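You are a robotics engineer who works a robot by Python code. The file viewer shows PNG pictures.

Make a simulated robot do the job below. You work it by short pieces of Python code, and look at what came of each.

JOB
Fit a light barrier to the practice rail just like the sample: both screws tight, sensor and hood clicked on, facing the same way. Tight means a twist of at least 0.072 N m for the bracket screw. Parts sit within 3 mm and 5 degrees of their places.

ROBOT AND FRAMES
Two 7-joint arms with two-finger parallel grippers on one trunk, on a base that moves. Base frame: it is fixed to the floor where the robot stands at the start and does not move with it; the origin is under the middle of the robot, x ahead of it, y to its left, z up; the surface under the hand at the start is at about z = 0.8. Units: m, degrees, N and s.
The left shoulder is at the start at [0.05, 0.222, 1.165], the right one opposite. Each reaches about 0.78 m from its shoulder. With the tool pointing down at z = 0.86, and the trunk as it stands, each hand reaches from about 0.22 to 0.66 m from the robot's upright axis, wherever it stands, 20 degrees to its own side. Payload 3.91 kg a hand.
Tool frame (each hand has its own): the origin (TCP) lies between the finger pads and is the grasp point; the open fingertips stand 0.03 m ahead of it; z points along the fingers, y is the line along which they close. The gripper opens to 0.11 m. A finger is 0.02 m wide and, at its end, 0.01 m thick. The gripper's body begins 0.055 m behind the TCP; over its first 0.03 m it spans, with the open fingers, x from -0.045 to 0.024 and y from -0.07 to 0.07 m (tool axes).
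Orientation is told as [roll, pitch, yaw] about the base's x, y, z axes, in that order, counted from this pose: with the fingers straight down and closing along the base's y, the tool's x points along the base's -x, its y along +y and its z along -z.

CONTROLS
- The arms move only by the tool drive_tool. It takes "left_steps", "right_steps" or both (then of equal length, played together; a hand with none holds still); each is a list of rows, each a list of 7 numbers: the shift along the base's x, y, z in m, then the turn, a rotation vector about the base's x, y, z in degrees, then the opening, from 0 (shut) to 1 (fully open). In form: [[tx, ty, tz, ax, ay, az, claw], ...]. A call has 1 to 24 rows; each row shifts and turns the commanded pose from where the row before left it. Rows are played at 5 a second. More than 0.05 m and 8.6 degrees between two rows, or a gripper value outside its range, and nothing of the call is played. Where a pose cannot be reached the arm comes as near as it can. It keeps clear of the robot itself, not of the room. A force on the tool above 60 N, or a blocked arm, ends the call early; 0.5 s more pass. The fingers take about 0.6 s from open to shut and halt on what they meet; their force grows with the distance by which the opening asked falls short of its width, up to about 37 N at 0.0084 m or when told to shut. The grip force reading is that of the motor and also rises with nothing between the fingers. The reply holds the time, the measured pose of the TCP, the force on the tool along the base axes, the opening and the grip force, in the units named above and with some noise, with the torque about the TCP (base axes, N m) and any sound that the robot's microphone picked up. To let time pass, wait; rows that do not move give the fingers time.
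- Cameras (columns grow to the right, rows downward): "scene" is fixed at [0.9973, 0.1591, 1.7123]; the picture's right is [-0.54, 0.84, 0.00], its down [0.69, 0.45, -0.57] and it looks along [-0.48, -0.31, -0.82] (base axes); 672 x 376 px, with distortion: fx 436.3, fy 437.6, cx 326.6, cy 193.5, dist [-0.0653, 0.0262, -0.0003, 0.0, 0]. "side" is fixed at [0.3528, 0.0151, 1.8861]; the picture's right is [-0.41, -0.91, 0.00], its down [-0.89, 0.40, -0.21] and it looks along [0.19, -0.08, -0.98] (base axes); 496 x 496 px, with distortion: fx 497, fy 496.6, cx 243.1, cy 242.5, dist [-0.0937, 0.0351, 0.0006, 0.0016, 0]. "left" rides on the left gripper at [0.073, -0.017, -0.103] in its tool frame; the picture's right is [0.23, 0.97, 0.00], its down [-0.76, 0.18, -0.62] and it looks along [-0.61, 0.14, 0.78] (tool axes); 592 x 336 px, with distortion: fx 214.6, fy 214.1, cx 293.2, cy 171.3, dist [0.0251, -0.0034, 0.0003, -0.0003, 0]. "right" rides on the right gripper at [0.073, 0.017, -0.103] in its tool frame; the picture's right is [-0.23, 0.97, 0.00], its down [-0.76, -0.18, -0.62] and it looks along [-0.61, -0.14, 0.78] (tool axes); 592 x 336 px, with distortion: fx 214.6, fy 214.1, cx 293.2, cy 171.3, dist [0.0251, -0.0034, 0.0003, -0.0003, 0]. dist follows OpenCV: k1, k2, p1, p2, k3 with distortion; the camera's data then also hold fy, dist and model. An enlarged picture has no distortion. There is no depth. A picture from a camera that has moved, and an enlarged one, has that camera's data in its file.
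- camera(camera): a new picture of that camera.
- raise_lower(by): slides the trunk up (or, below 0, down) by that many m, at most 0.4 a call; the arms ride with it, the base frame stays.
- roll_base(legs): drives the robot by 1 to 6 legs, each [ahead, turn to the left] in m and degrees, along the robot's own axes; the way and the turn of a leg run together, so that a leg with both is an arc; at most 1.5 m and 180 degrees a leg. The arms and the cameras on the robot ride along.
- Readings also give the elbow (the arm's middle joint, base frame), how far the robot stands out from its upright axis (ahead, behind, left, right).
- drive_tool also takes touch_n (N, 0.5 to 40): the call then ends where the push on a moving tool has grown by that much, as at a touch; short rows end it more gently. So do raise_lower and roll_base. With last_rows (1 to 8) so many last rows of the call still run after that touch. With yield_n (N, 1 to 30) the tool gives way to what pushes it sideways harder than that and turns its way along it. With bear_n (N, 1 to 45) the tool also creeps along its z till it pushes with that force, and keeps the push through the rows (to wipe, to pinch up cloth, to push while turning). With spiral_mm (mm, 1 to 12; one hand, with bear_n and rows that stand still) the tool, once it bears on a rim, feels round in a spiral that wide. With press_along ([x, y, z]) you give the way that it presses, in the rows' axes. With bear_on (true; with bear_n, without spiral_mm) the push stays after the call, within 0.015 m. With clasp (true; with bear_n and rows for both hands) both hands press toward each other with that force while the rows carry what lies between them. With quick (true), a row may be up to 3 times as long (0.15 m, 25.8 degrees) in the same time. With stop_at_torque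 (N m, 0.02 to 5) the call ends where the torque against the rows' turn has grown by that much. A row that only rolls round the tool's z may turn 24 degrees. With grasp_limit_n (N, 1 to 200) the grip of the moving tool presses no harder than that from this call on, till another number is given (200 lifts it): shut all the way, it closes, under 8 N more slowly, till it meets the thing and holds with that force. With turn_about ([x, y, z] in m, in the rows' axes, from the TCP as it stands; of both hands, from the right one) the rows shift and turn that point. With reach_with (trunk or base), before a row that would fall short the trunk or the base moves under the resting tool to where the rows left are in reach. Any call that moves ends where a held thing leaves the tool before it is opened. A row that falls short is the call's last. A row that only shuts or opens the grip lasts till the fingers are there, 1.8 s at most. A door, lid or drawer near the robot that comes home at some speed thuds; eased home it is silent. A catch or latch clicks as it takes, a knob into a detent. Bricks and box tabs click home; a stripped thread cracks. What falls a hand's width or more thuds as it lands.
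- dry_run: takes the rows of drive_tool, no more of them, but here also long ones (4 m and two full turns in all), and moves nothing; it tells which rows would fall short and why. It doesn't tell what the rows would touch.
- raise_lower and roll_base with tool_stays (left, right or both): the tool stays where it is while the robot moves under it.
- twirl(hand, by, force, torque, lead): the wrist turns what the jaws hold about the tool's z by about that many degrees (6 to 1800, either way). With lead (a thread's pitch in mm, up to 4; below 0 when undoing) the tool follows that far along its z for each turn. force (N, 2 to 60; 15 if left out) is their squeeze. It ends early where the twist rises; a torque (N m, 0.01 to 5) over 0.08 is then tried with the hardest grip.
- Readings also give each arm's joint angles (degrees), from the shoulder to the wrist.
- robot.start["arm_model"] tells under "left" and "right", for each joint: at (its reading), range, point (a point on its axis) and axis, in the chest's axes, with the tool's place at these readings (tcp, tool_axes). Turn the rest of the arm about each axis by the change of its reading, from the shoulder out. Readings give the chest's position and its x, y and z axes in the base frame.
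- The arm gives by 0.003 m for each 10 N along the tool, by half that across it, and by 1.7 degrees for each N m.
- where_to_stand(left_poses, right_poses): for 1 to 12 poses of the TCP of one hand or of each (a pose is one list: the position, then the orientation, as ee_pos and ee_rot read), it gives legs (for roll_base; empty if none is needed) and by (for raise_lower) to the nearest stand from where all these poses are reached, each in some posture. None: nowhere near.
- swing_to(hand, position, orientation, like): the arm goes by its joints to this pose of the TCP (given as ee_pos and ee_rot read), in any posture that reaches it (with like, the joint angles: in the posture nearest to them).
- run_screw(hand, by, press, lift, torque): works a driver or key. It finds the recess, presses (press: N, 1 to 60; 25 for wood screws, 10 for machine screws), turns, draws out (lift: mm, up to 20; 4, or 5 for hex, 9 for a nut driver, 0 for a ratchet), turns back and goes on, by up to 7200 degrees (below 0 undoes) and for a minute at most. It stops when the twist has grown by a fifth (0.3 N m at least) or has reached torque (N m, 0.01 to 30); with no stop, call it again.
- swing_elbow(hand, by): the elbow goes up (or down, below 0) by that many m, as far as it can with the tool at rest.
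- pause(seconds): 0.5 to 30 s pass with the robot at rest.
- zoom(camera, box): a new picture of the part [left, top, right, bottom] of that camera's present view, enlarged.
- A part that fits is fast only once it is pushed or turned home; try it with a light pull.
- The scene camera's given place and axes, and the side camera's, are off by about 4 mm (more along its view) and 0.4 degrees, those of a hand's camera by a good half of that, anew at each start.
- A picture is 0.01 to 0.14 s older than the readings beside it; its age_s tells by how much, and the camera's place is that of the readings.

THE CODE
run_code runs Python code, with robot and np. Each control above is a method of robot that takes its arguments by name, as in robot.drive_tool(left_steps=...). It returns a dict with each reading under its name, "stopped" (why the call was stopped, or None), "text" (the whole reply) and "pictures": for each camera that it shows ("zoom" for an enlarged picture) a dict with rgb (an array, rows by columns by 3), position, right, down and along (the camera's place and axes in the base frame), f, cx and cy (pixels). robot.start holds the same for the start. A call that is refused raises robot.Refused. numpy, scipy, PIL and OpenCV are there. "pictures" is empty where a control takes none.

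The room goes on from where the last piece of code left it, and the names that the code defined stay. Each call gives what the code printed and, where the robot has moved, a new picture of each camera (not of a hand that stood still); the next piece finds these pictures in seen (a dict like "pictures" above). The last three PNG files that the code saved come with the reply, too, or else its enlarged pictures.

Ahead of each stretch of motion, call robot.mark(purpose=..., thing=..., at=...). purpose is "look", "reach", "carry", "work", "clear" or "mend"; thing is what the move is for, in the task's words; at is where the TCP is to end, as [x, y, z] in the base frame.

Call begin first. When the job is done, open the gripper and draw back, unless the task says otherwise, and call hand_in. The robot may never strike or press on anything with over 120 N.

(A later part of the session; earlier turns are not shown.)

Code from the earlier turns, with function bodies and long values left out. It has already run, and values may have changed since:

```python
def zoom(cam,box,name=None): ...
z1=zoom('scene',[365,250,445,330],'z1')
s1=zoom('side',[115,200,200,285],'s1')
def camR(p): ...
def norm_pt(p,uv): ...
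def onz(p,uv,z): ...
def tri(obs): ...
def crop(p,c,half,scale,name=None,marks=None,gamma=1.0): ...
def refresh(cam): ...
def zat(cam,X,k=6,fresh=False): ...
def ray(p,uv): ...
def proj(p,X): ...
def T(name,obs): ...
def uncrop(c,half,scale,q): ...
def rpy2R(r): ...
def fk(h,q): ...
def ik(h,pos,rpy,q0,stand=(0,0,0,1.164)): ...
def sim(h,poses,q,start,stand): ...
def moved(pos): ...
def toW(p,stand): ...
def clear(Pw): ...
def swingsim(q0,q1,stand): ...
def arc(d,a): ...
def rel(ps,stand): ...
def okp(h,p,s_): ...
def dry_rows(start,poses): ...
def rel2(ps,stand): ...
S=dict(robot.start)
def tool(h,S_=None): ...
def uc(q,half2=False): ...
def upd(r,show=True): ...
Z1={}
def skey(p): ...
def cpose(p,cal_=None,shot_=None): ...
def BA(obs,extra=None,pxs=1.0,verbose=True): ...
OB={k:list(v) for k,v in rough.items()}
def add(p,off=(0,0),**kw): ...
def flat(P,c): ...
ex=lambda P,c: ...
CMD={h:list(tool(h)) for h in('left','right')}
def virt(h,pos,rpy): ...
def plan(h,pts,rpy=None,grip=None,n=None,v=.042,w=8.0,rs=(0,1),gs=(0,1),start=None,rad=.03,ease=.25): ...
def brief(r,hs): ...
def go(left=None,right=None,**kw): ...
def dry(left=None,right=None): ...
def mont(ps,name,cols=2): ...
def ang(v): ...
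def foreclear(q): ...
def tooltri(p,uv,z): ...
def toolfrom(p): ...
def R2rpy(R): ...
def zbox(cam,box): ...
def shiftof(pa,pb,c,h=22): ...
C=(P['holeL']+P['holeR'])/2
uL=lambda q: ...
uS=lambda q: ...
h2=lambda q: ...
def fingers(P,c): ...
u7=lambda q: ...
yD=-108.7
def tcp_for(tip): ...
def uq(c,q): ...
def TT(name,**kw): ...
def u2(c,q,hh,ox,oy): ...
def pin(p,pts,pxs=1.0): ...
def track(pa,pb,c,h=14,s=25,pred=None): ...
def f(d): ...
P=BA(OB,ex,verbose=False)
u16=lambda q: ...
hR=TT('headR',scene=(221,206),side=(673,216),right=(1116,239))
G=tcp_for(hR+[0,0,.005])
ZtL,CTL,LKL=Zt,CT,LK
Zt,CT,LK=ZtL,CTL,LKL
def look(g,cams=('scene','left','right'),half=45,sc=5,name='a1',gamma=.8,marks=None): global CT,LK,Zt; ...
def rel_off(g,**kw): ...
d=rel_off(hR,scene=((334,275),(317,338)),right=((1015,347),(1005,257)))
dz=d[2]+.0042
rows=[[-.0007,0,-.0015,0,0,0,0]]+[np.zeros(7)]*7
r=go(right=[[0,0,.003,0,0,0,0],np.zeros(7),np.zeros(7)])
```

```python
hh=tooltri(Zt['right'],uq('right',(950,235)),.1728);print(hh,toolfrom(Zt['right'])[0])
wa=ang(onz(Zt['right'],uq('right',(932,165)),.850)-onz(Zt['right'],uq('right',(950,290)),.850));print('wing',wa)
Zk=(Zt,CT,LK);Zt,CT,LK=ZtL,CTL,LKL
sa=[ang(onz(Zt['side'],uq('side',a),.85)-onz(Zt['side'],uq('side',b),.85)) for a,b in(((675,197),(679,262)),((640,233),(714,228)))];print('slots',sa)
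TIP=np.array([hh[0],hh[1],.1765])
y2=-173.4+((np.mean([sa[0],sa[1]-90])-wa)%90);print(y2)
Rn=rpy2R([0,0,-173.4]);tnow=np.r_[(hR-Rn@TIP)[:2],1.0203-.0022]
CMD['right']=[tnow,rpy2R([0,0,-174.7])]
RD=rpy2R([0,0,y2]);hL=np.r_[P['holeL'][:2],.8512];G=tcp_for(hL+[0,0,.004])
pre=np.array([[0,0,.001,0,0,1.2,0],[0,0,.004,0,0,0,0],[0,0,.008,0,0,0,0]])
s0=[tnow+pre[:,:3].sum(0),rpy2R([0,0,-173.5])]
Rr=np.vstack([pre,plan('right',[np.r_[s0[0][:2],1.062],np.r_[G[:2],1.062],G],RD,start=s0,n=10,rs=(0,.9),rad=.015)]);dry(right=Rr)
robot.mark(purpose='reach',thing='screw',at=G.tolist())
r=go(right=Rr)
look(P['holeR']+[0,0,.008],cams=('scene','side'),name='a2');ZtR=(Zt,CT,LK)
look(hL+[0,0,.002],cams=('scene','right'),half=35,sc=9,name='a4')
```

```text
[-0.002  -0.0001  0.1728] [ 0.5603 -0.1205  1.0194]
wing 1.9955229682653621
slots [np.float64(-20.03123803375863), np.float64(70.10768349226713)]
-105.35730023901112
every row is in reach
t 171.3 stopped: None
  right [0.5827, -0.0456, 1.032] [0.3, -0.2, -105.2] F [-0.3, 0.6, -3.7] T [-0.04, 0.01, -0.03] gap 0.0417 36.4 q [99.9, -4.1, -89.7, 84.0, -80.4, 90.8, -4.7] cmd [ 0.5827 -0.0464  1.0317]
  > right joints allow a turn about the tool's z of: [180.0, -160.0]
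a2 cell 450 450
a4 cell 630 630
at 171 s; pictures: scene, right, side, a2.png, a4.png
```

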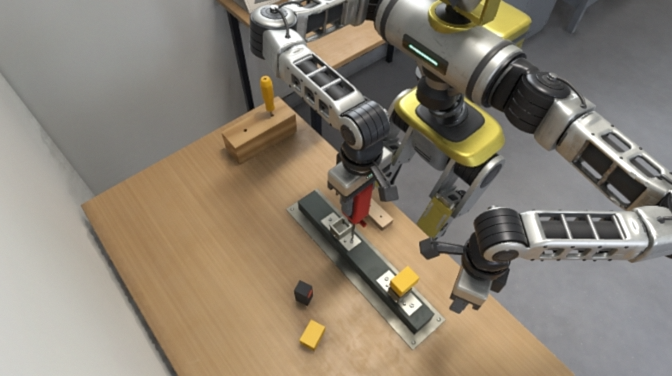

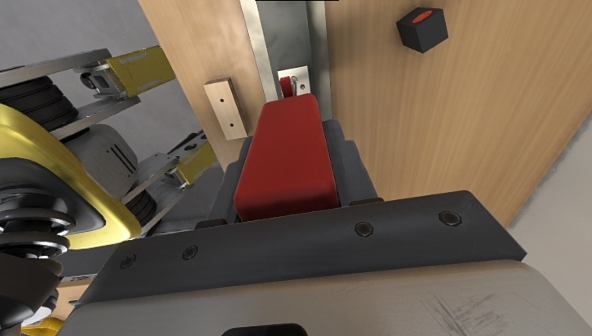

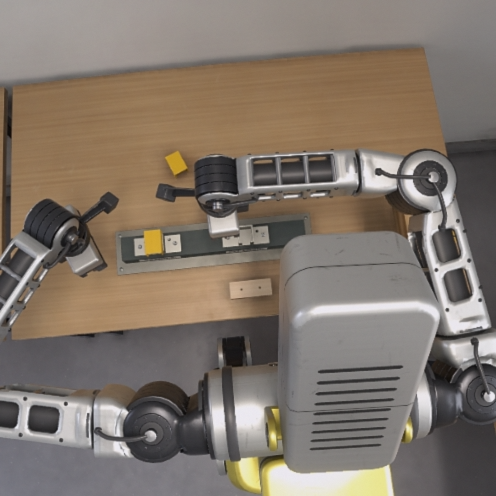

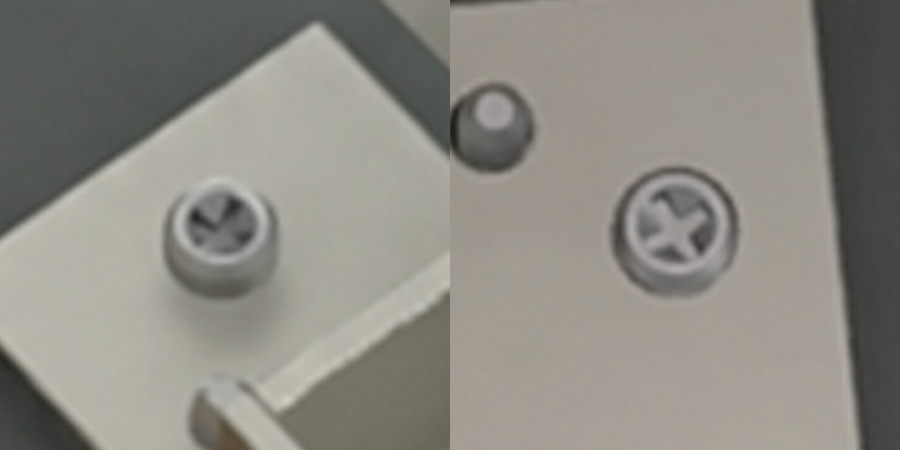

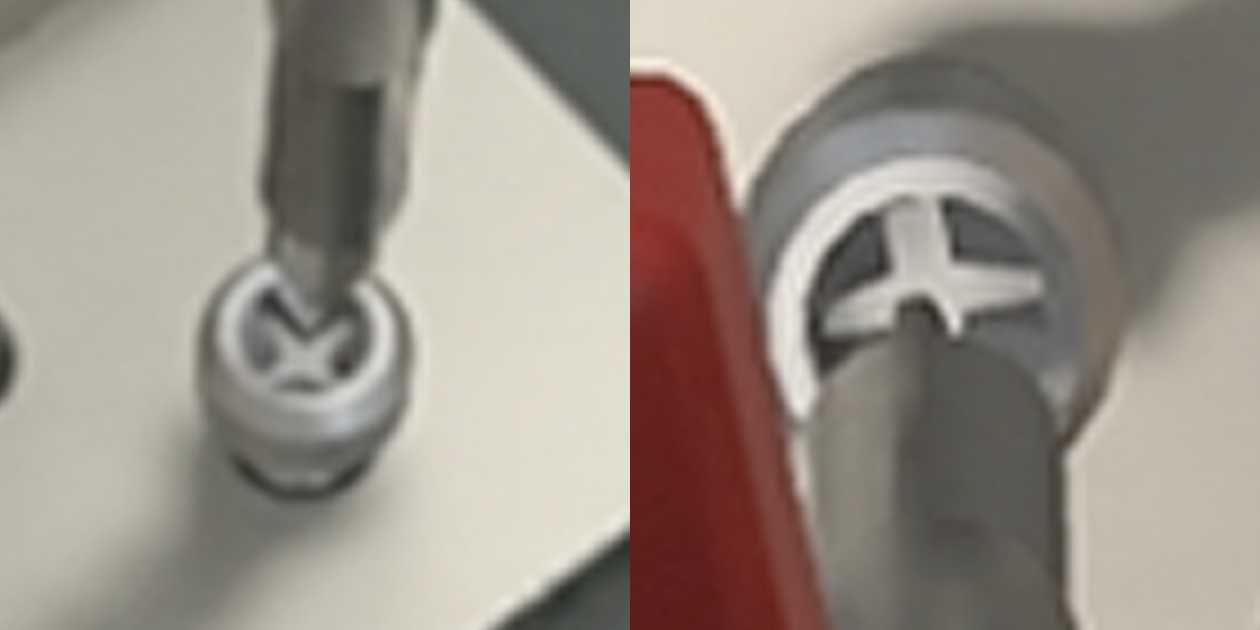

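```python
d=rel_off(hL,scene=((316,308),(306,332)),right=((935,338),(933,315)))
robot.mark(purpose='work',thing='screw',at=(G-[0,0,.011]).tolist())
dz=.0062
rows=[[-d[0],-d[1],-dz*.3,0,0,0,0],[0,0,-dz*.4,0,0,0,0],[0,0,-dz*.3,0,0,0,0]]+[np.zeros(7)]*2
r=go(right=rows)
F=np.array(r['right_mean force']);assert F[2]<1.5 and np.linalg.norm(F[:2])<1.5
rows=[[F[0]*.0007,F[1]*.0007,-.001,0,0,0,0]]+[np.zeros(7)]*13
r=go(right=rows,bear_n=13)
for i in range(4):
    if 'click' in r['text'] or 'crack' in r['text'] or r['right_wrist_torque'][2]>.3: break
    r=go(right=[np.zeros(7)]*3,bear_n=13)
r=go(right=[[0,0,.003,0,0,0,0],np.zeros(7),np.zeros(7)])
look(hL+[0,0,.002],cams=('scene','right'),half=35,sc=9,name='a3')
```

```text
off mm [0.1704 0.2912 2.8445] res [-0.3454 -0.2537 -0.1037 -0.1967]
t 172.4 stopped: None
  right [0.5836, -0.0457, 1.0249] [0.2, -0.2, -105.4] F [-0.7, 1.3, -3.3] T [0.03, 0.08, -0.04] gap 0.0417 36.5 q [99.3, -3.9, -90.2, 84.2, -80.9, 90.2, -4.5] cmd [ 0.5826 -0.0467  1.0255]
  > left_mean force: [-0.17, 0.04, -0.05]
  > right_mean force: [-0.78, 0.19, -2.82]
  > right joints allow a turn about the tool's z of: [180.0, -160.0]
t 175.4 stopped: None
  right [0.5823, -0.0462, 1.0208] [0.3, -0.2, -105.3] F [-1.1, 0.4, 9.3] T [0.02, 0.21, 0.05] gap 0.0417 37.0 q [98.9, -4.0, -90.5, 84.2, -81.2, 89.9, -4.5] cmd [ 0.582  -0.0465  1.0245]
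  > left_mean force: [0.0, 0.04, -0.01]
  > right_mean force: [-0.51, -0.34, 9.34]
  > right joints allow a turn about the tool's z of: [180.0, -160.0]
t 176.3 stopped: None
  right [0.5824, -0.0456, 1.0213] [0.2, -0.1, -105.5] F [-0.9, -0.7, 8.2] T [-0.1, 0.05, 0.02] gap 0.0417 37.3 q [98.8, -4.0, -90.6, 84.3, -81.3, 89.8, -4.4] cmd [ 0.582  -0.0465  1.0245]
  > left_mean force: [0.09, 0.09, 0.43]
  > right_mean force: [-0.48, -0.52, 8.66]
  > right joints allow a turn about the tool's z of: [180.0, -160.0]
t 177.2 stopped: None
  right [0.5827, -0.0455, 1.021] [0.2, -0.3, -104.3] F [1.5, -1.0, 9.9] T [-0.09, 0.23, 0.62] gap 0.0417 36.9 q [98.8, -4.1, -90.6, 84.1, -81.3, 89.9, -5.5] cmd [ 0.582  -0.0465  1.0245]
  > left_mean force: [0.0, 0.3, -0.04]
  > right_mean force: [0.63, -0.92, 9.47]
  > right joints allow a turn about the tool's z of: [180.0, -160.0]
t 178.0 stopped: None
  right [0.5824, -0.0456, 1.021] [0.3, -0.3, -104.3] F [-0.3, 0.8, 4.2] T [-0.06, 0.08, 0.52] gap 0.0417 36.9 q [98.8, -4.0, -90.6, 84.3, -81.4, 89.9, -5.5] cmd [ 0.582  -0.0465  1.0275]
  > left_mean force: [0.26, -0.26, 0.13]
  > right_mean force: [-0.9, -0.11, 4.02]
  > right joints allow a turn about the tool's z of: [180.0, -160.0]
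  > heard: click
a3 cell 630 630
at 178 s; pictures: scene, right, side, a3.png
```

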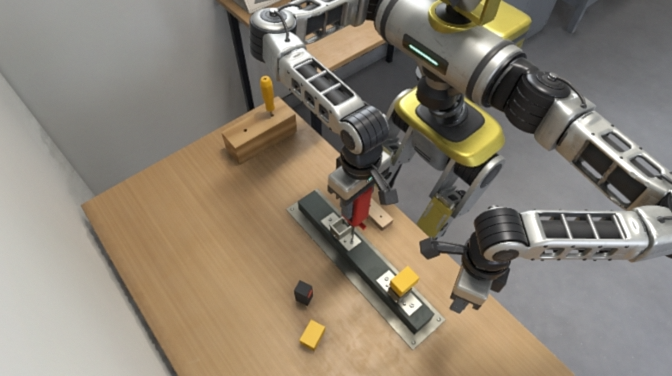

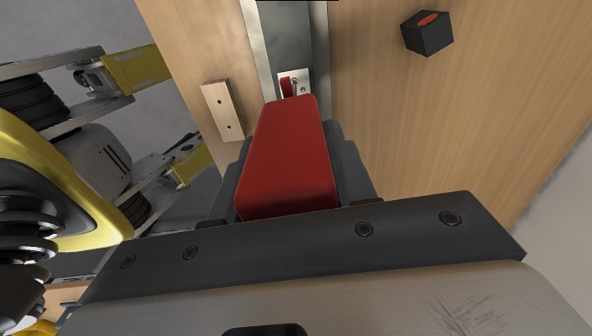

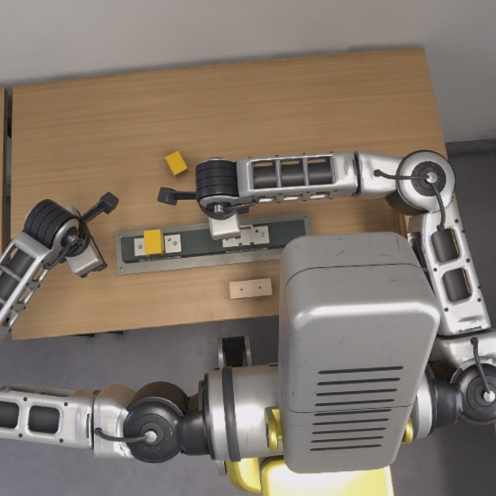

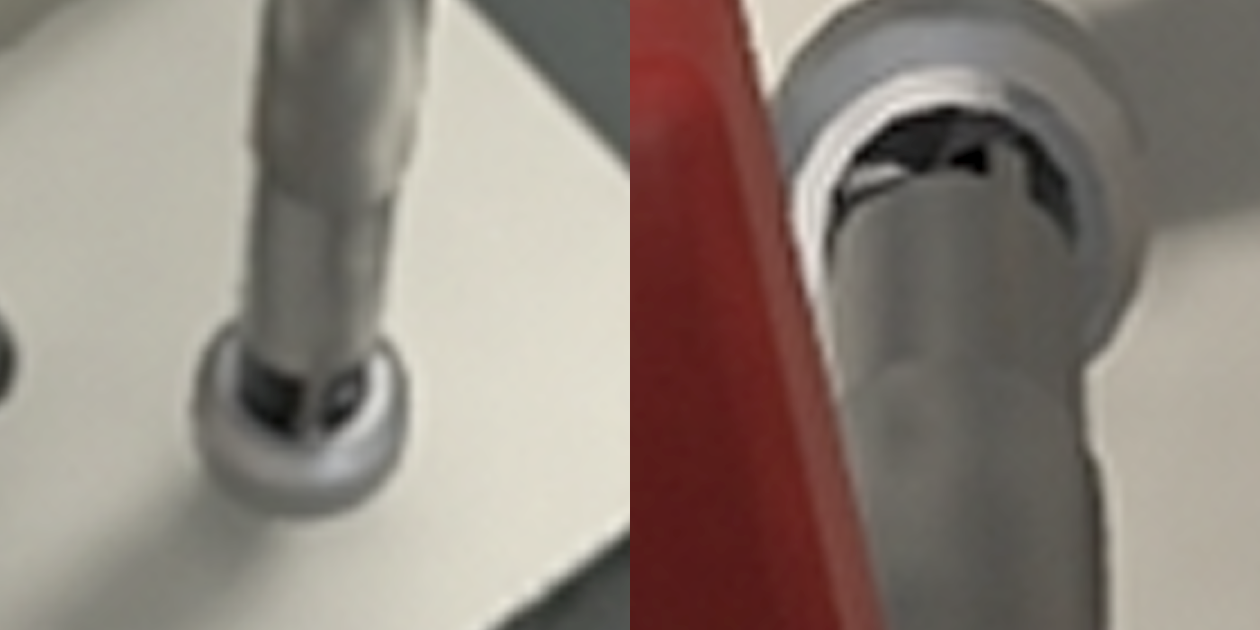

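```python
hh=tooltri(Zt['right'],uq('right',(950,228)),.1728);print(hh)
TIP=np.array([hh[0],hh[1],.1765])
tnow=np.array([.5822,-.0462,1.0185]);CMD['right']=[tnow,rpy2R([.2,-.2,-105.36])]
RD=rpy2R([0,0,yD]);G=tcp_for(P['drvhole']+[0,0,.008])
pre=np.array([[0,0,.001,0,0,1.0,0],[0,0,.004,0,0,0,0],[0,0,.010,0,0,0,0]])
s0=[tnow+pre[:,:3].sum(0),rpy2R([.1,-.1,-104.36])]
Rr=np.vstack([pre,plan('right',[np.r_[s0[0][:2],1.075],np.r_[G[:2],1.075],G],RD,start=s0,n=15,rad=.02,ease=.15)])
sc_=np.mean([P[n] for n in('sA','sB','sC','sD')],0);ys=(ang(P['sB']+P['sC']-P['sA']-P['sD'])+ang(P['sC']+P['sD']-P['sA']-P['sB'])+90)/2;print(sc_,ys)
S1=np.r_[sc_[:2],.898]
Lr=np.vstack([[[0,0,0,0,0,0,.45]]*6,plan('left',[S1+[0,0,.075],S1],[0,0,ys],n=12,rad=.05)])
dry(Lr,Rr)
robot.mark(purpose='carry',thing='electric screwdriver',at=[G[0],G[1],.982])
r=go(Lr,Rr)
look(P['drvhole']+[0,0,.004],cams=('scene','side','right'),name='a1')
Lq=zbox('left',[195,70,393,182]);crop(Lq,(296,168),(296,168),2,'a2',gamma=.6,marks=[proj(Lq,P[n]) for n in('sA','sB','sC','sD')]);
```

```text
[-0.002  -0.0001  0.1728]
[ 0.735  -0.0743  0.8569] 96.7239603944868
every row is in reach
t 182.1 stopped: None
  left [0.7359, -0.0736, 0.8991] [0.1, -0.2, 96.8] F [0.2, 0.4, 0.2] T [-0.03, -0.02, 0.0] gap 0.0494 0.0 q [88.1, 24.3, -101.9, 74.0, -88.2, 77.4, -15.5] cmd [ 0.735  -0.0743  0.898 ]
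  right [0.4637, -0.444, 1.0538] [0.2, -0.2, -108.8] F [0.7, -0.9, -2.7] T [0.01, -0.01, 0.0] gap 0.0417 37.0 q [97.3, 70.2, -82.9, 114.4, -82.2, 101.6, -44.2] cmd [ 0.4637 -0.4439  1.0537]
  > left joints allow a turn about the tool's z of: [150.0, -190.0]
  > right joints allow a turn about the tool's z of: [210.0, -120.0]
a1 cell 450 450
at 182 s; pictures: scene, right, left, side, a1.png, a2.png
```

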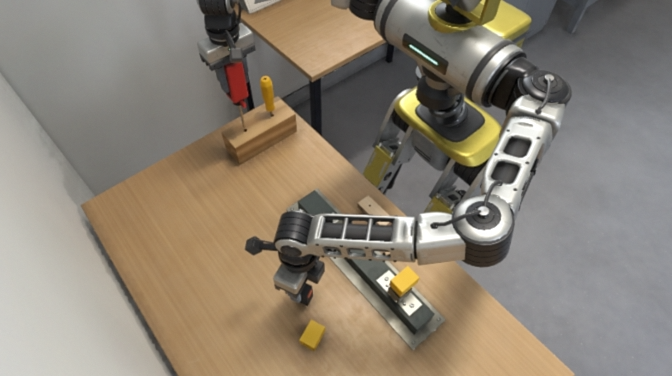

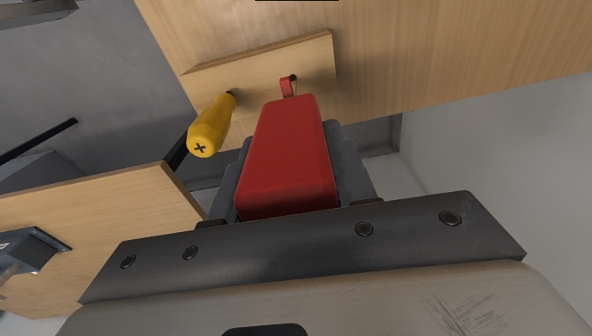

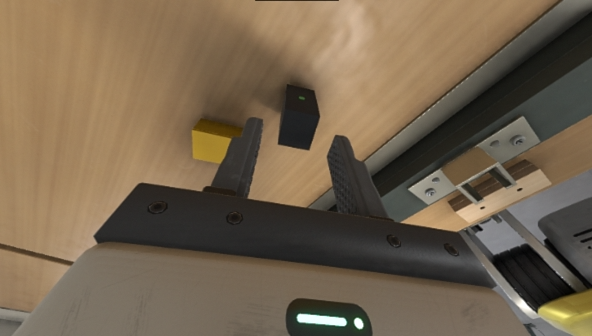

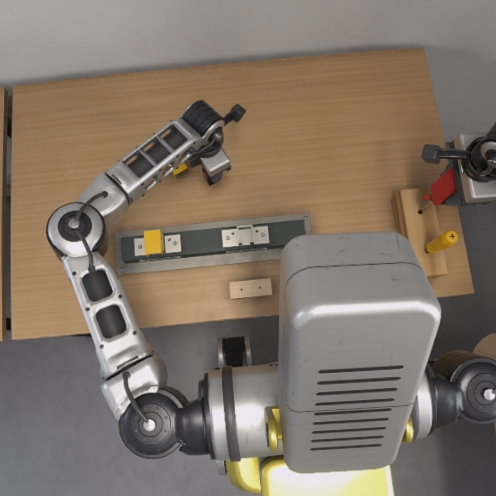

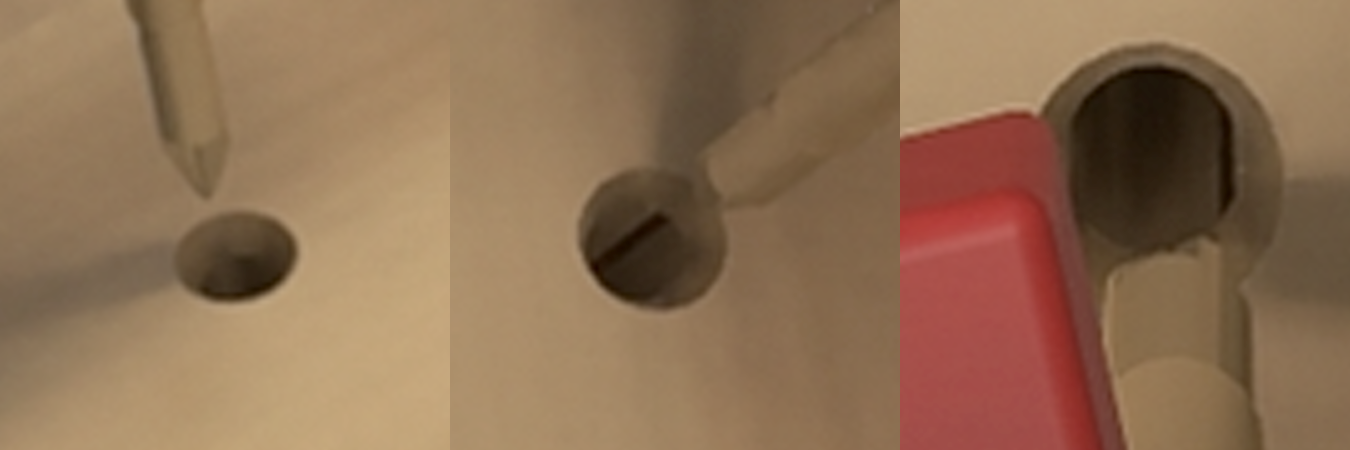

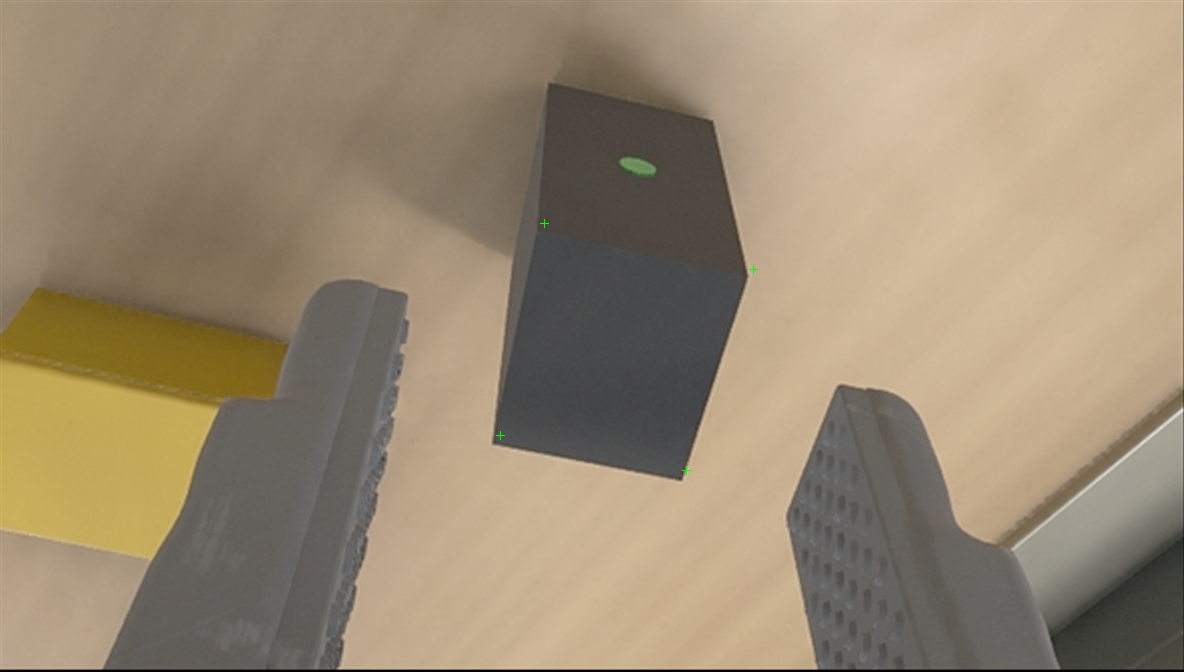

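```python
d=rel_off(P['drvhole'],scene=((208,198),(236,256)),side=((707,196),(653,238)),right=((1165,252),(1160,175)))
add(Lq,sD=h2((537,228)),sA=h2((748,274)),sB=h2((682,480)),sC=h2((492,443)))
Lq2=zat('left',C+[0,0,.015],3,fresh=True)
rows=[[-d[0],-d[1],-.005,0,0,0,0],[0,0,-.008,0,0,0,0],[0,0,-.012,0,0,0,0],[0,0,-.016,0,0,0,0],[0,0,-.016,0,0,0,0],[0,0,-.010,0,0,0,0]]
r=go(right=rows);assert r['stopped'] is None and r['right_contact_force'][2]<0
r=go(right=[[0,0,-.0015,0,0,0,0]]*6,touch_n=3)
crop(Lq2,(296,168),(296,168),2,'a2',marks=[proj(Lq2,P[n]) for n in('eC1','eC2','eC3','eC4','sokFL','sokFR','sokNL','sokNR')]);
```

```text
off mm [-0.0132 -1.064   7.7485] res [ 0.9314 -1.4699 -0.8294  1.5968  1.5382  0.0237]
t 184.0 stopped: None
  right [0.462, -0.4433, 0.9852] [0.2, 0.4, -108.8] F [-0.2, 0.4, -3.5] T [-0.01, -0.09, 0.04] gap 0.0417 36.9 q [91.9, 72.0, -90.0, 116.7, -88.7, 91.0, -44.5] cmd [ 0.4637 -0.4429  0.9867]
  > right joints allow a turn about the tool's z of: [210.0, -120.0]
t 185.5 stopped: stopped in row 5 (right hand): the force on the tool changed by as much as was asked; the commanded pose now lies on the row's line, as far along as the tool got
  right [0.463, -0.4433, 0.9809] [-0.1, 0.0, -108.8] F [0.7, 0.8, -1.8] T [-0.03, 0.02, -0.06] gap 0.0417 36.6 q [91.4, 71.5, -90.1, 116.3, -89.1, 90.9, -44.4] cmd [ 0.463  -0.4433  0.9809]
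  > right joints allow a turn about the tool's z of: [210.0, -120.0]
  > stopped in row 5 (right hand): the force on the tool changed by as much as was asked; the commanded pose now lies on the row's line, as far along as the tool got
at 186 s; pictures: scene, right, side, a2.png
```

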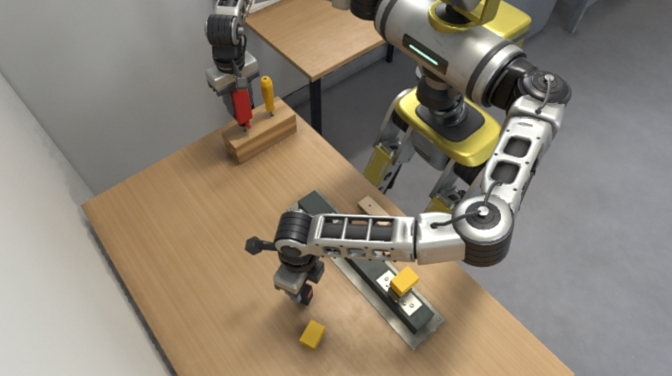

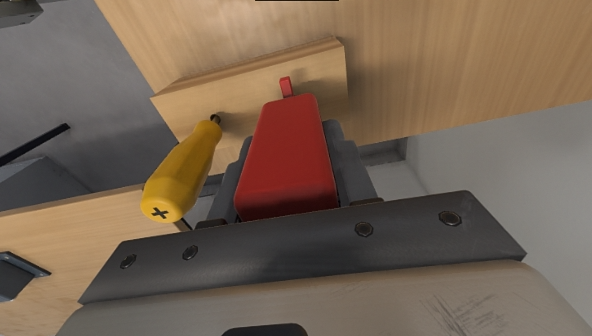

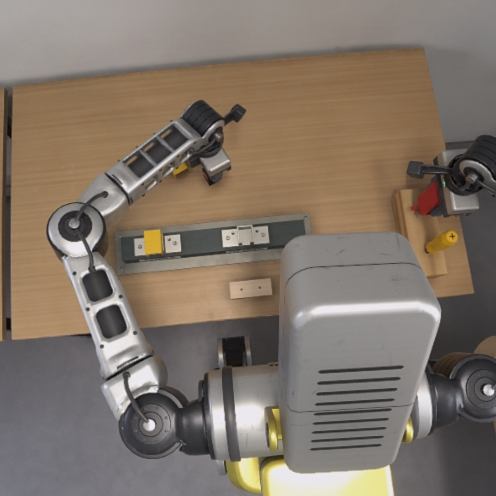

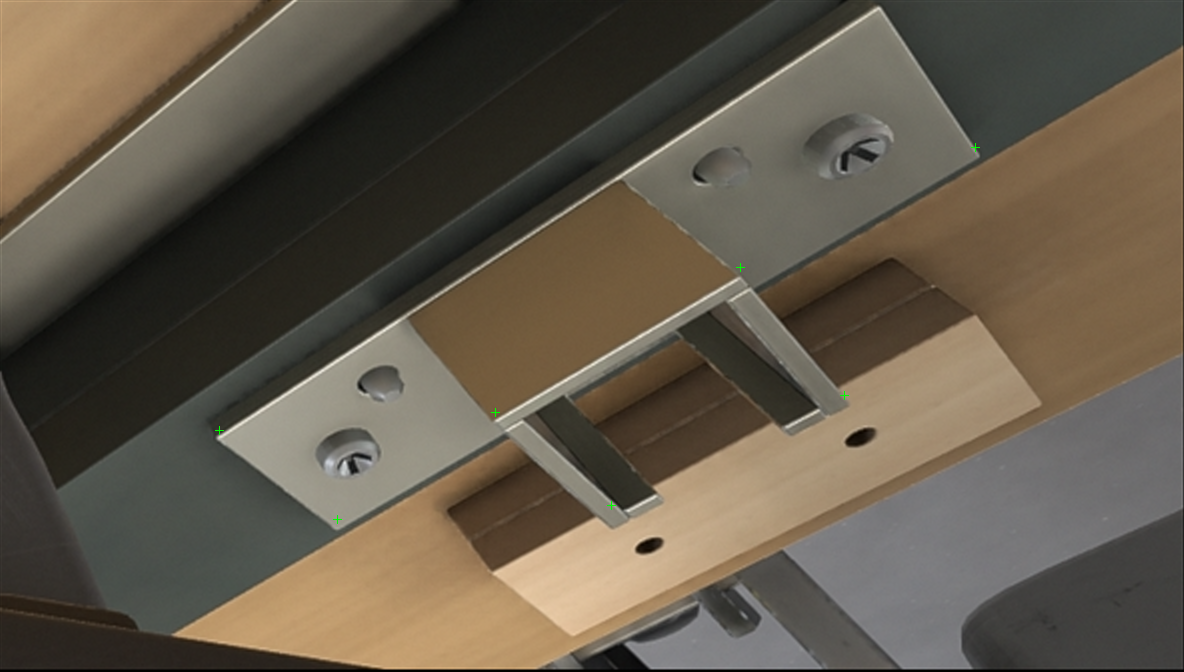

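```python
add(Lq2,blkFR=h2((975,314)),blkNR=h2((1042,404)),blkNL=h2((573,636)),blkFL=h2((493,573)))
P=BA(OB,ex,verbose=False)
t,R=toolfrom(Lq);sc_=np.mean([P[n] for n in('sA','sB','sC','sD')],0);print(t,R2rpy(R),sc_)
q=[tooltri(Lq,OB[n][-1][1],t[2]-sc_[2]) for n in('sA','sB','sC','sD')];print(np.array(q),np.mean(q,0))
dy=(ang(q[0]+q[3]-q[1]-q[2])+ang(q[0]+q[1]-q[2]-q[3])-90)/2;print('sensor turn in tool',dy)
CMD['left'][0]=t.copy();S2=np.r_[sc_[:2],.861]
robot.mark(purpose='clear',thing='electric screwdriver',at=[.463,-.4433,1.11])
r=go(right=[[0,0,0,0,0,0,.42],[0,0,0,0,0,0,.56]])
Rr=plan('right',[CMD['right'][0]+[0,0,.13]],n=6)
Lr=np.vstack([plan('left',[S2],[0,0,ys-dy],n=4,grip=.38),[[0,0,0,0,0,0,.38]]*2])
robot.mark(purpose='reach',thing='sensor',at=S2.tolist())
r=go(Lr,Rr);assert r['stopped'] is None
r=go([[0,0,0,0,0,0,.27],[0,0,0,0,0,0,0],[0,0,0,0,0,0,0]])
SB=[195,80,393,192];Ln0=zbox('left',SB);crop(Ln0,(296,168),(296,168),2,'a1',gamma=.6)
Zs=zat('side',C+[0,0,.02],6,fresh=True);cs_=proj(Zs,C+[0,0,.02]).round();crop(Zs,cs_,(160,85),4,'a2',marks=[proj(Zs,P[n]) for n in('eC1','eC2','eC3','eC4','sokFL','sokFR','sokNL','sokNR')]);
```

```text
scene [-1.65  1.81 -2.75] [-0.023 -0.136  0.181]
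side [-0.7  -2.11  0.66] [ 0.24  -0.08  -0.064]
left [-1.77 -0.69 -3.53] [-0.029 -0.315  0.17 ]
right [ 0.91 -2.78  1.44] [-0.049 -0.142 -0.211]
[ 0.736  -0.0739  0.8985] [ 0.1408 -0.1722 96.6476] [ 0.7351 -0.0743  0.8569]
[[ 0.0156  0.0137  0.0416]
 [-0.0147  0.0139  0.0416]
 [-0.0148 -0.0122  0.0416]
 [ 0.0155 -0.0123  0.0416]] [0.0004 0.0008 0.0416]
sensor turn in tool -0.1872791289165221
t 186.5 stopped: None
  right [0.4631, -0.4433, 0.981] [0.0, 0.0, -108.8] F [0.1, 0.4, -1.1] T [0.01, -0.01, -0.04] gap 0.0618 0.0 q [91.3, 71.5, -90.1, 116.3, -89.1, 90.9, -44.4] cmd [ 0.463  -0.4433  0.9809]
  > left_mean force: [0.07, -0.09, 0.52]
  > right_mean force: [0.24, 0.06, -0.62]
  > right joints allow a turn about the tool's z of: [210.0, -120.0]
t 188.1 stopped: None
  left [0.7351, -0.0761, 0.8607] [0.2, -0.2, 96.8] F [-0.6, -0.8, 0.3] T [-0.02, -0.04, -0.01] gap 0.0424 0.1 q [84.2, 22.9, -103.1, 71.4, -90.2, 73.9, -16.0] cmd [ 0.7351 -0.0743  0.861 ]
  right [0.464, -0.443, 1.1116] [0.0, 0.0, -108.8] F [0.1, -0.1, 0.3] T [0.02, 0.01, 0.02] gap 0.0618 0.1 q [103.7, 67.1, -79.2, 109.9, -76.4, 110.0, -43.5] cmd [ 0.463  -0.4433  1.1109]
  > left joints allow a turn about the tool's z of: [150.0, -190.0]
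  > right joints allow a turn about the tool's z of: [210.0, -130.0]
t 189.3 stopped: None
  left [0.7351, -0.076, 0.8606] [0.2, -0.2, 96.8] F [0.3, 0.1, -0.5] T [-0.03, 0.01, -0.01] gap 0.0252 37.0 q [84.2, 22.9, -103.1, 71.5, -90.2, 73.9, -16.0] cmd [ 0.7351 -0.0743  0.861 ]
  > left_mean force: [0.18, 0.18, 0.02]
  > right_mean force: [-0.1, 0.01, 0.18]
  > left joints allow a turn about the tool's z of: [150.0, -190.0]
at 189 s; pictures: scene, right, left, side, a1.png, a2.png
```

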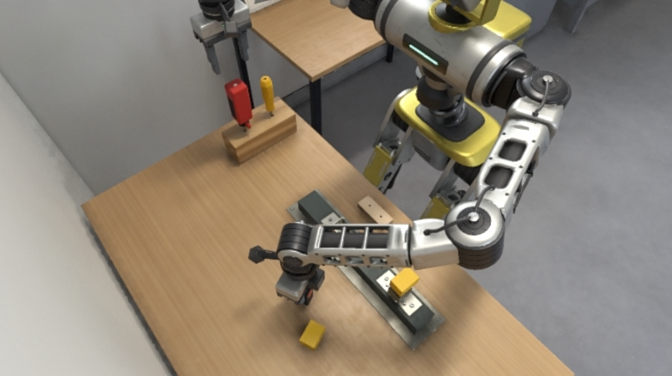

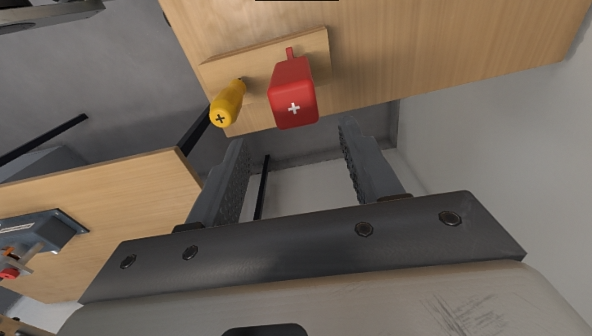

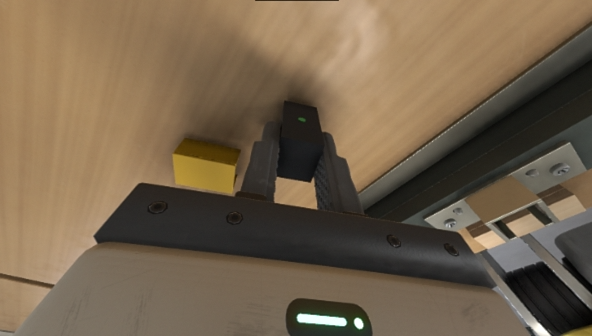

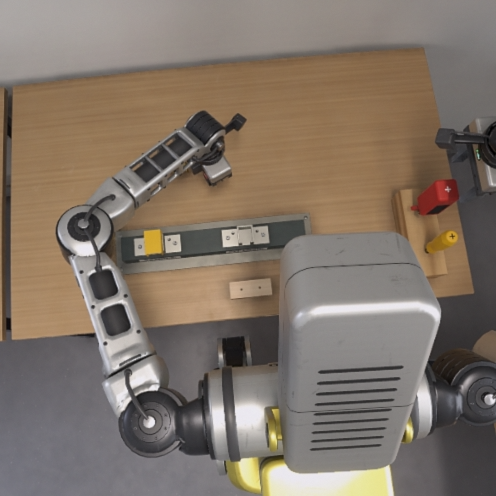

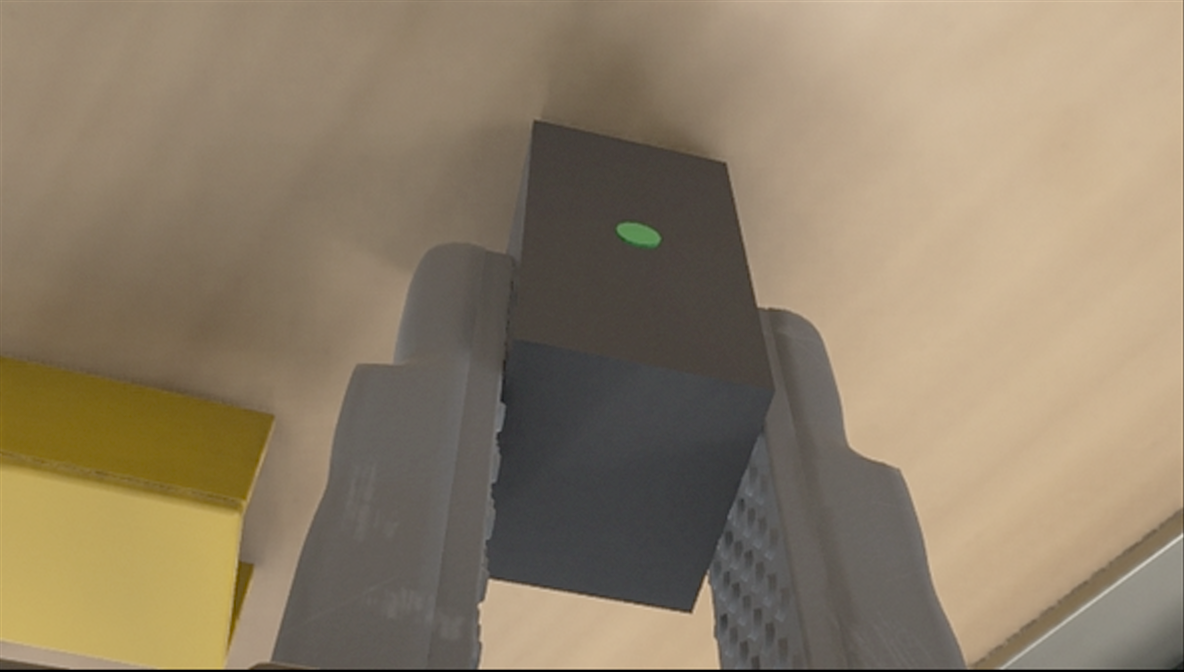

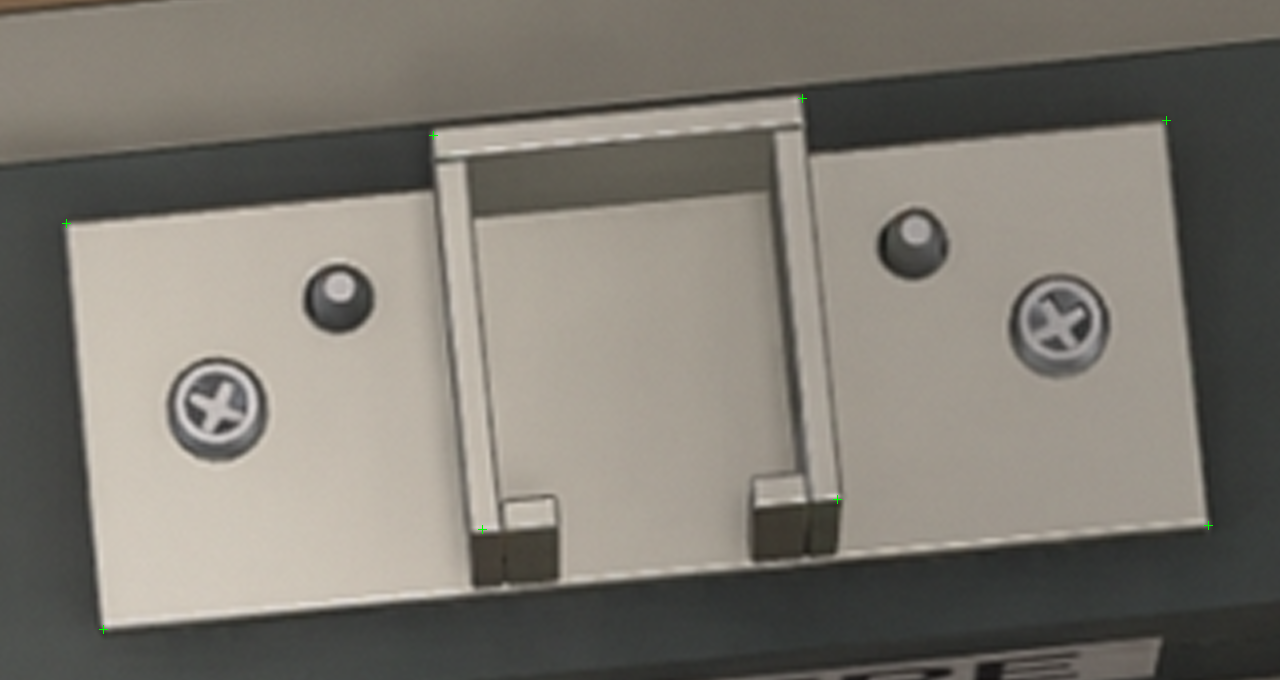

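```python
OB['sokNL']=OB['sokNL'][:3]
us=lambda q:uncrop(cs_,(160,85),4,q)
add(Zs,sokFL=us((432,131)),sokFR=us((801,96)),sokNR=us((841,497)),sokNL=us((469,532)))
P=BA(OB,ex,verbose=False)
zs=np.mean([P[n][2] for n in('sokFL','sokFR','sokNL','sokNR')])
inn=np.array([onz(Zs,us(q),zs) for q in((466,160),(773,130),(804,473),(499,500))]);SC=inn.mean(0);print(inn,SC,np.linalg.norm(inn-np.roll(inn,1,0),axis=1))
yr=ang(onz(Zs,us((66,223)),.843)+onz(Zs,us((103,629)),.843)-onz(Zs,us((1166,121)),.843)-onz(Zs,us((1208,525)),.843))+90;print(yr)
top=np.array([tooltri(Ln0,h2(q),.004) for q in((774,392),(693,612),(513,339))]);bot=np.array([tooltri(Ln0,h2(q),.0618) for q in((726,162),(533,121))]);print(top,bot)
bc=np.array([bot[:,0].mean()-.015,bot[:,1].mean(),.0618]);print(bc)
RS=rpy2R([0,0,yr]);S3=SC+[0,0,.005]-RS@bc;print(S3)
Lr=plan('left',[np.r_[S2[:2],.952],np.r_[S3[:2],.952],S3],RS,n=13,rs=(.12,.92),rad=.035);dry(Lr)
robot.mark(purpose='carry',thing='sensor',at=[S3[0],S3[1],.905])
r=go(Lr)
Ln1=zbox('left',SB);crop(Ln1,(296,168),(296,168),2,'a1',gamma=.7)
look(SC,cams=('scene','side'),half=70,sc=5,name='a2')
```

```text
scene [-1.5   1.67 -2.8 ] [-0.03  -0.143  0.18 ]
side [-0.95 -1.79  0.68] [ 0.255 -0.068 -0.067]
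left [-1.78 -0.68 -3.57] [-0.03  -0.311  0.171]
right [ 0.9  -2.78  1.42] [-0.051 -0.139 -0.212]
[[ 0.589  -0.0759  0.8675]
 [ 0.5805 -0.1018  0.8675]
 [ 0.551  -0.0916  0.8675]
 [ 0.5596 -0.0662  0.8675]] [ 0.57   -0.0839  0.8675] [0.0309 0.0273 0.0312 0.0269]
161.62813835362718
[[ 0.0137  0.0133  0.004 ]
 [-0.0162  0.0134  0.004 ]
 [ 0.0137 -0.013   0.004 ]] [[ 0.0139  0.0132  0.0618]
 [ 0.0136 -0.0132  0.0618]]
[-0.0013  0.      0.0618]
[ 0.5712 -0.0842  0.9343]
every row is in reach
t 192.4 stopped: None
  left [0.5717, -0.0857, 0.934] [-0.1, 0.0, 161.5] F [-0.3, -0.6, 0.0] T [0.01, -0.04, 0.0] gap 0.0252 36.7 q [94.4, 27.6, -102.7, 111.9, -90.4, 78.8, 83.5] cmd [ 0.5712 -0.0842  0.9343]
  > left joints allow a turn about the tool's z of: [250.0, -90.0]
a2 cell 700 700
at 192 s; pictures: scene, left, side, a1.png, a2.png
```

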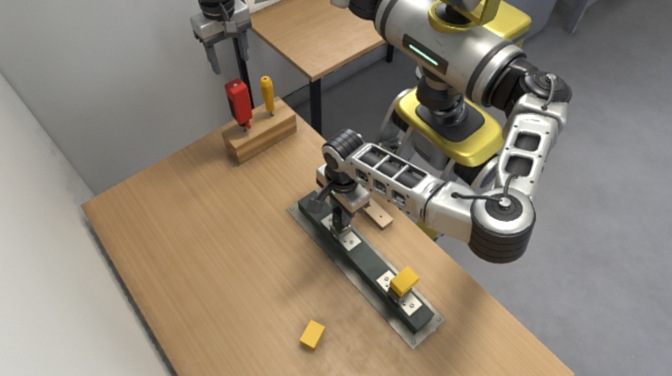

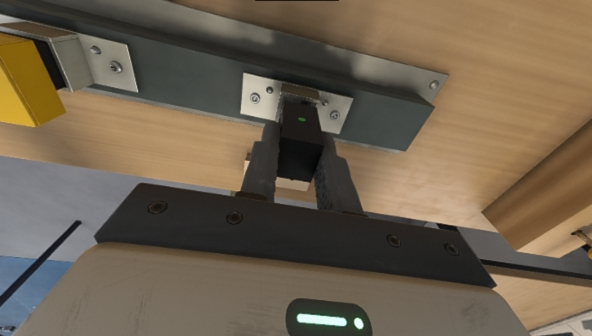

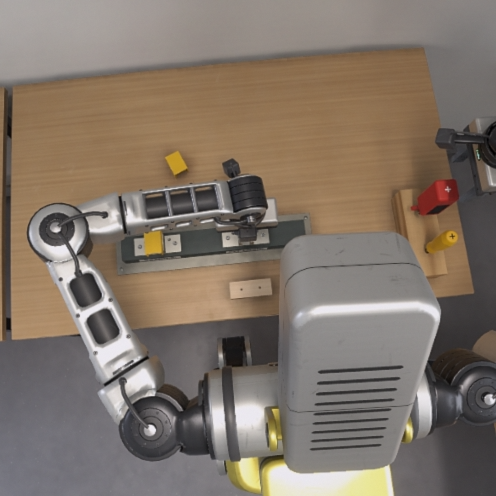

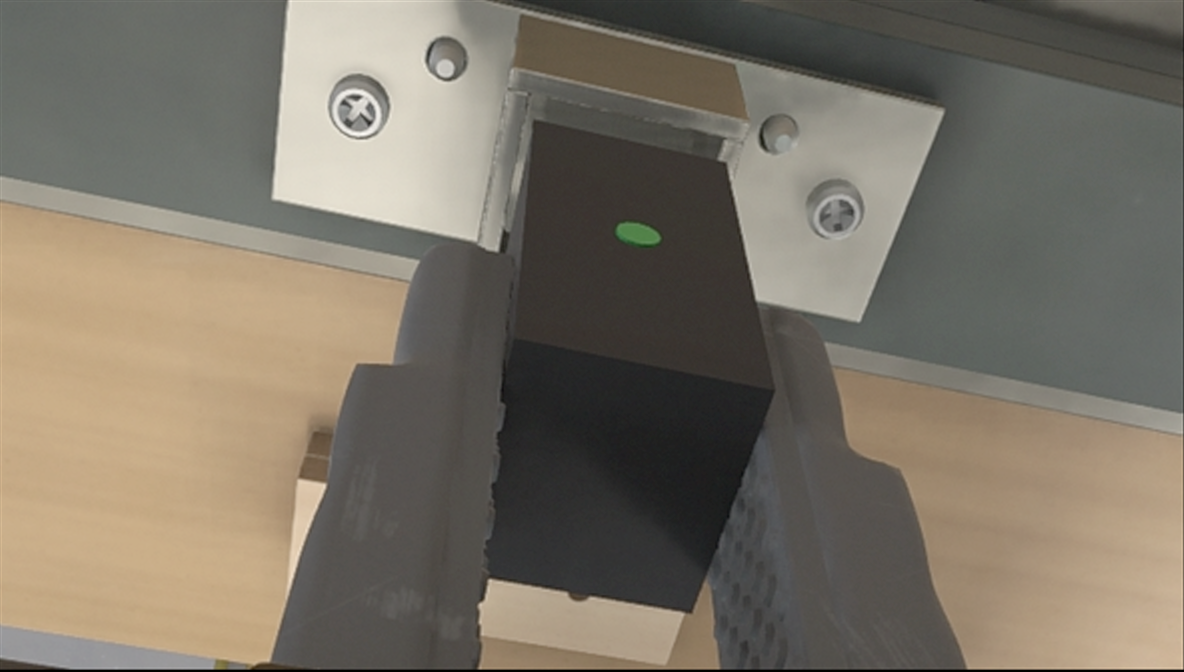

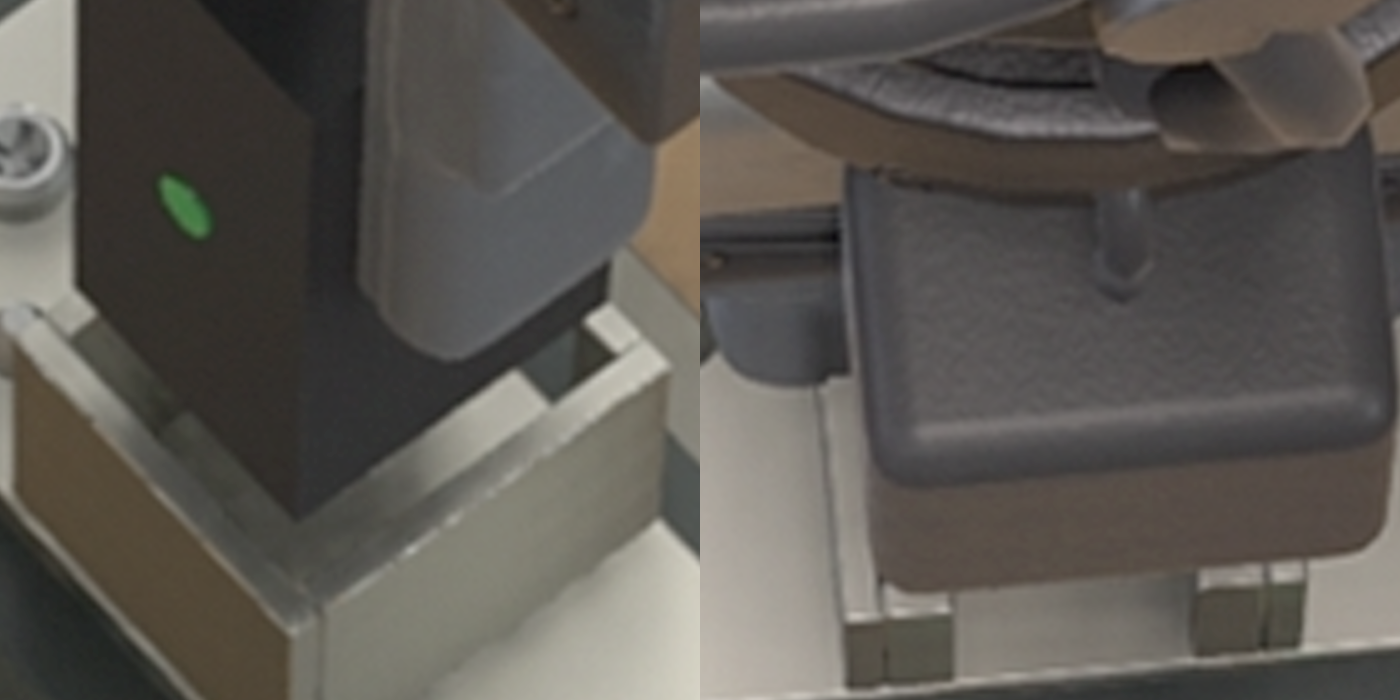

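```python
def off2(g,pairs):
    A=[];b=[]
    for p,q1,q0 in pairs:
        A.append(np.array([(proj(p,g+np.eye(3)[i]*.001)-proj(p,g)) for i in range(3)]).T);b.append(np.array(q1)-q0)
    A=np.vstack(A);b=np.concatenate(b);x=np.linalg.lstsq(A,b,rcond=None)[0];print('off mm',x,'res',A@x-b);return x/1000
nv=np.array([np.cos(np.radians(yr-180)),np.sin(np.radians(yr-180)),0]);av=np.array([-nv[1],nv[0],0])
d1=off2(inn[0]+[0,0,.003],[(Ln1,h2((533,121)),h2((530,93))),(Zt['scene'],uq('scene',(298,521)),uq('scene',(295,573)))])
d2=off2(inn[1]+[0,0,.003],[(Ln1,h2((726,162)),h2((725,137))),(Zt['scene'],uq('scene',(75,285)),uq('scene',(68,338)))])
d=(d1+d2)/2+.0005*nv;print(d@nv,d@av,d[2])
pin(Ln1,[(Ln1,h2(q),P[n]) for n,q in(('sokFL',(511,68)),('sokFR',(749,122)),('eC4',(273,198)),('eC1',(860,321)),('eC2',(944,108)),('pinL',(446,66)),('pinR',(783,141)))])
t,R=toolfrom(Ln1);e=t+R@bc-SC;print(t,R2rpy(R),e@nv,e@av,e[2])
```

```text
off mm [-1.599  -0.4807  5.5001] res [ 0.2186 -0.7628  0.8995 -0.7509]
off mm [-0.226   0.505   8.0515] res [ 0.0533 -0.1648  0.2005 -0.1564]
-0.0003698329477247496 -0.00027606371328762943 0.006775803015733363
[ 0.5699 -0.0849  0.9342] [ -0.082    0.1071 161.4248] -0.0009605192813572015 -0.0009597560479807046 0.004872304152495954
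at 192 s; pictures: none, as the robot has not moved
```

```python
c=.0009*nv+.00075*av;CMD['left'][0]=t.copy()
rows=[[c[0],c[1],-.002,0,0,.15,0],[0,0,-.002,0,0,0,0],[0,0,-.002,0,0,0,0],[0,0,-.002,0,0,0,0]]+[[0,0,-.004,0,0,0,0]]*4+[[0,0,-.002,0,0,0,0]]*3+[np.zeros(7)]*2
r=go(rows,touch_n=7)
Ln2=zbox('left',SB);crop(Ln2,(296,168),(296,168),1.5,'a1',gamma=.7);print(toolfrom(Ln2)[0])
```

```text
t 195.1 stopped: None
  left [0.5718, -0.0852, 0.9057] [0.1, -0.3, 161.8] F [-1.7, 2.0, 2.3] T [0.04, 0.07, -0.02] gap 0.0252 37.1 q [91.2, 27.1, -104.7, 110.5, -93.8, 76.4, 83.6] cmd [ 0.571  -0.0845  0.9042]
  > left_mean force: [-2.07, 1.82, 2.41]
  > right_mean force: [0.18, 0.47, -0.13]
  > left joints allow a turn about the tool's z of: [250.0, -90.0]
[ 0.5722 -0.0839  0.9051]
at 195 s; pictures: scene, left, side, a1.png
```

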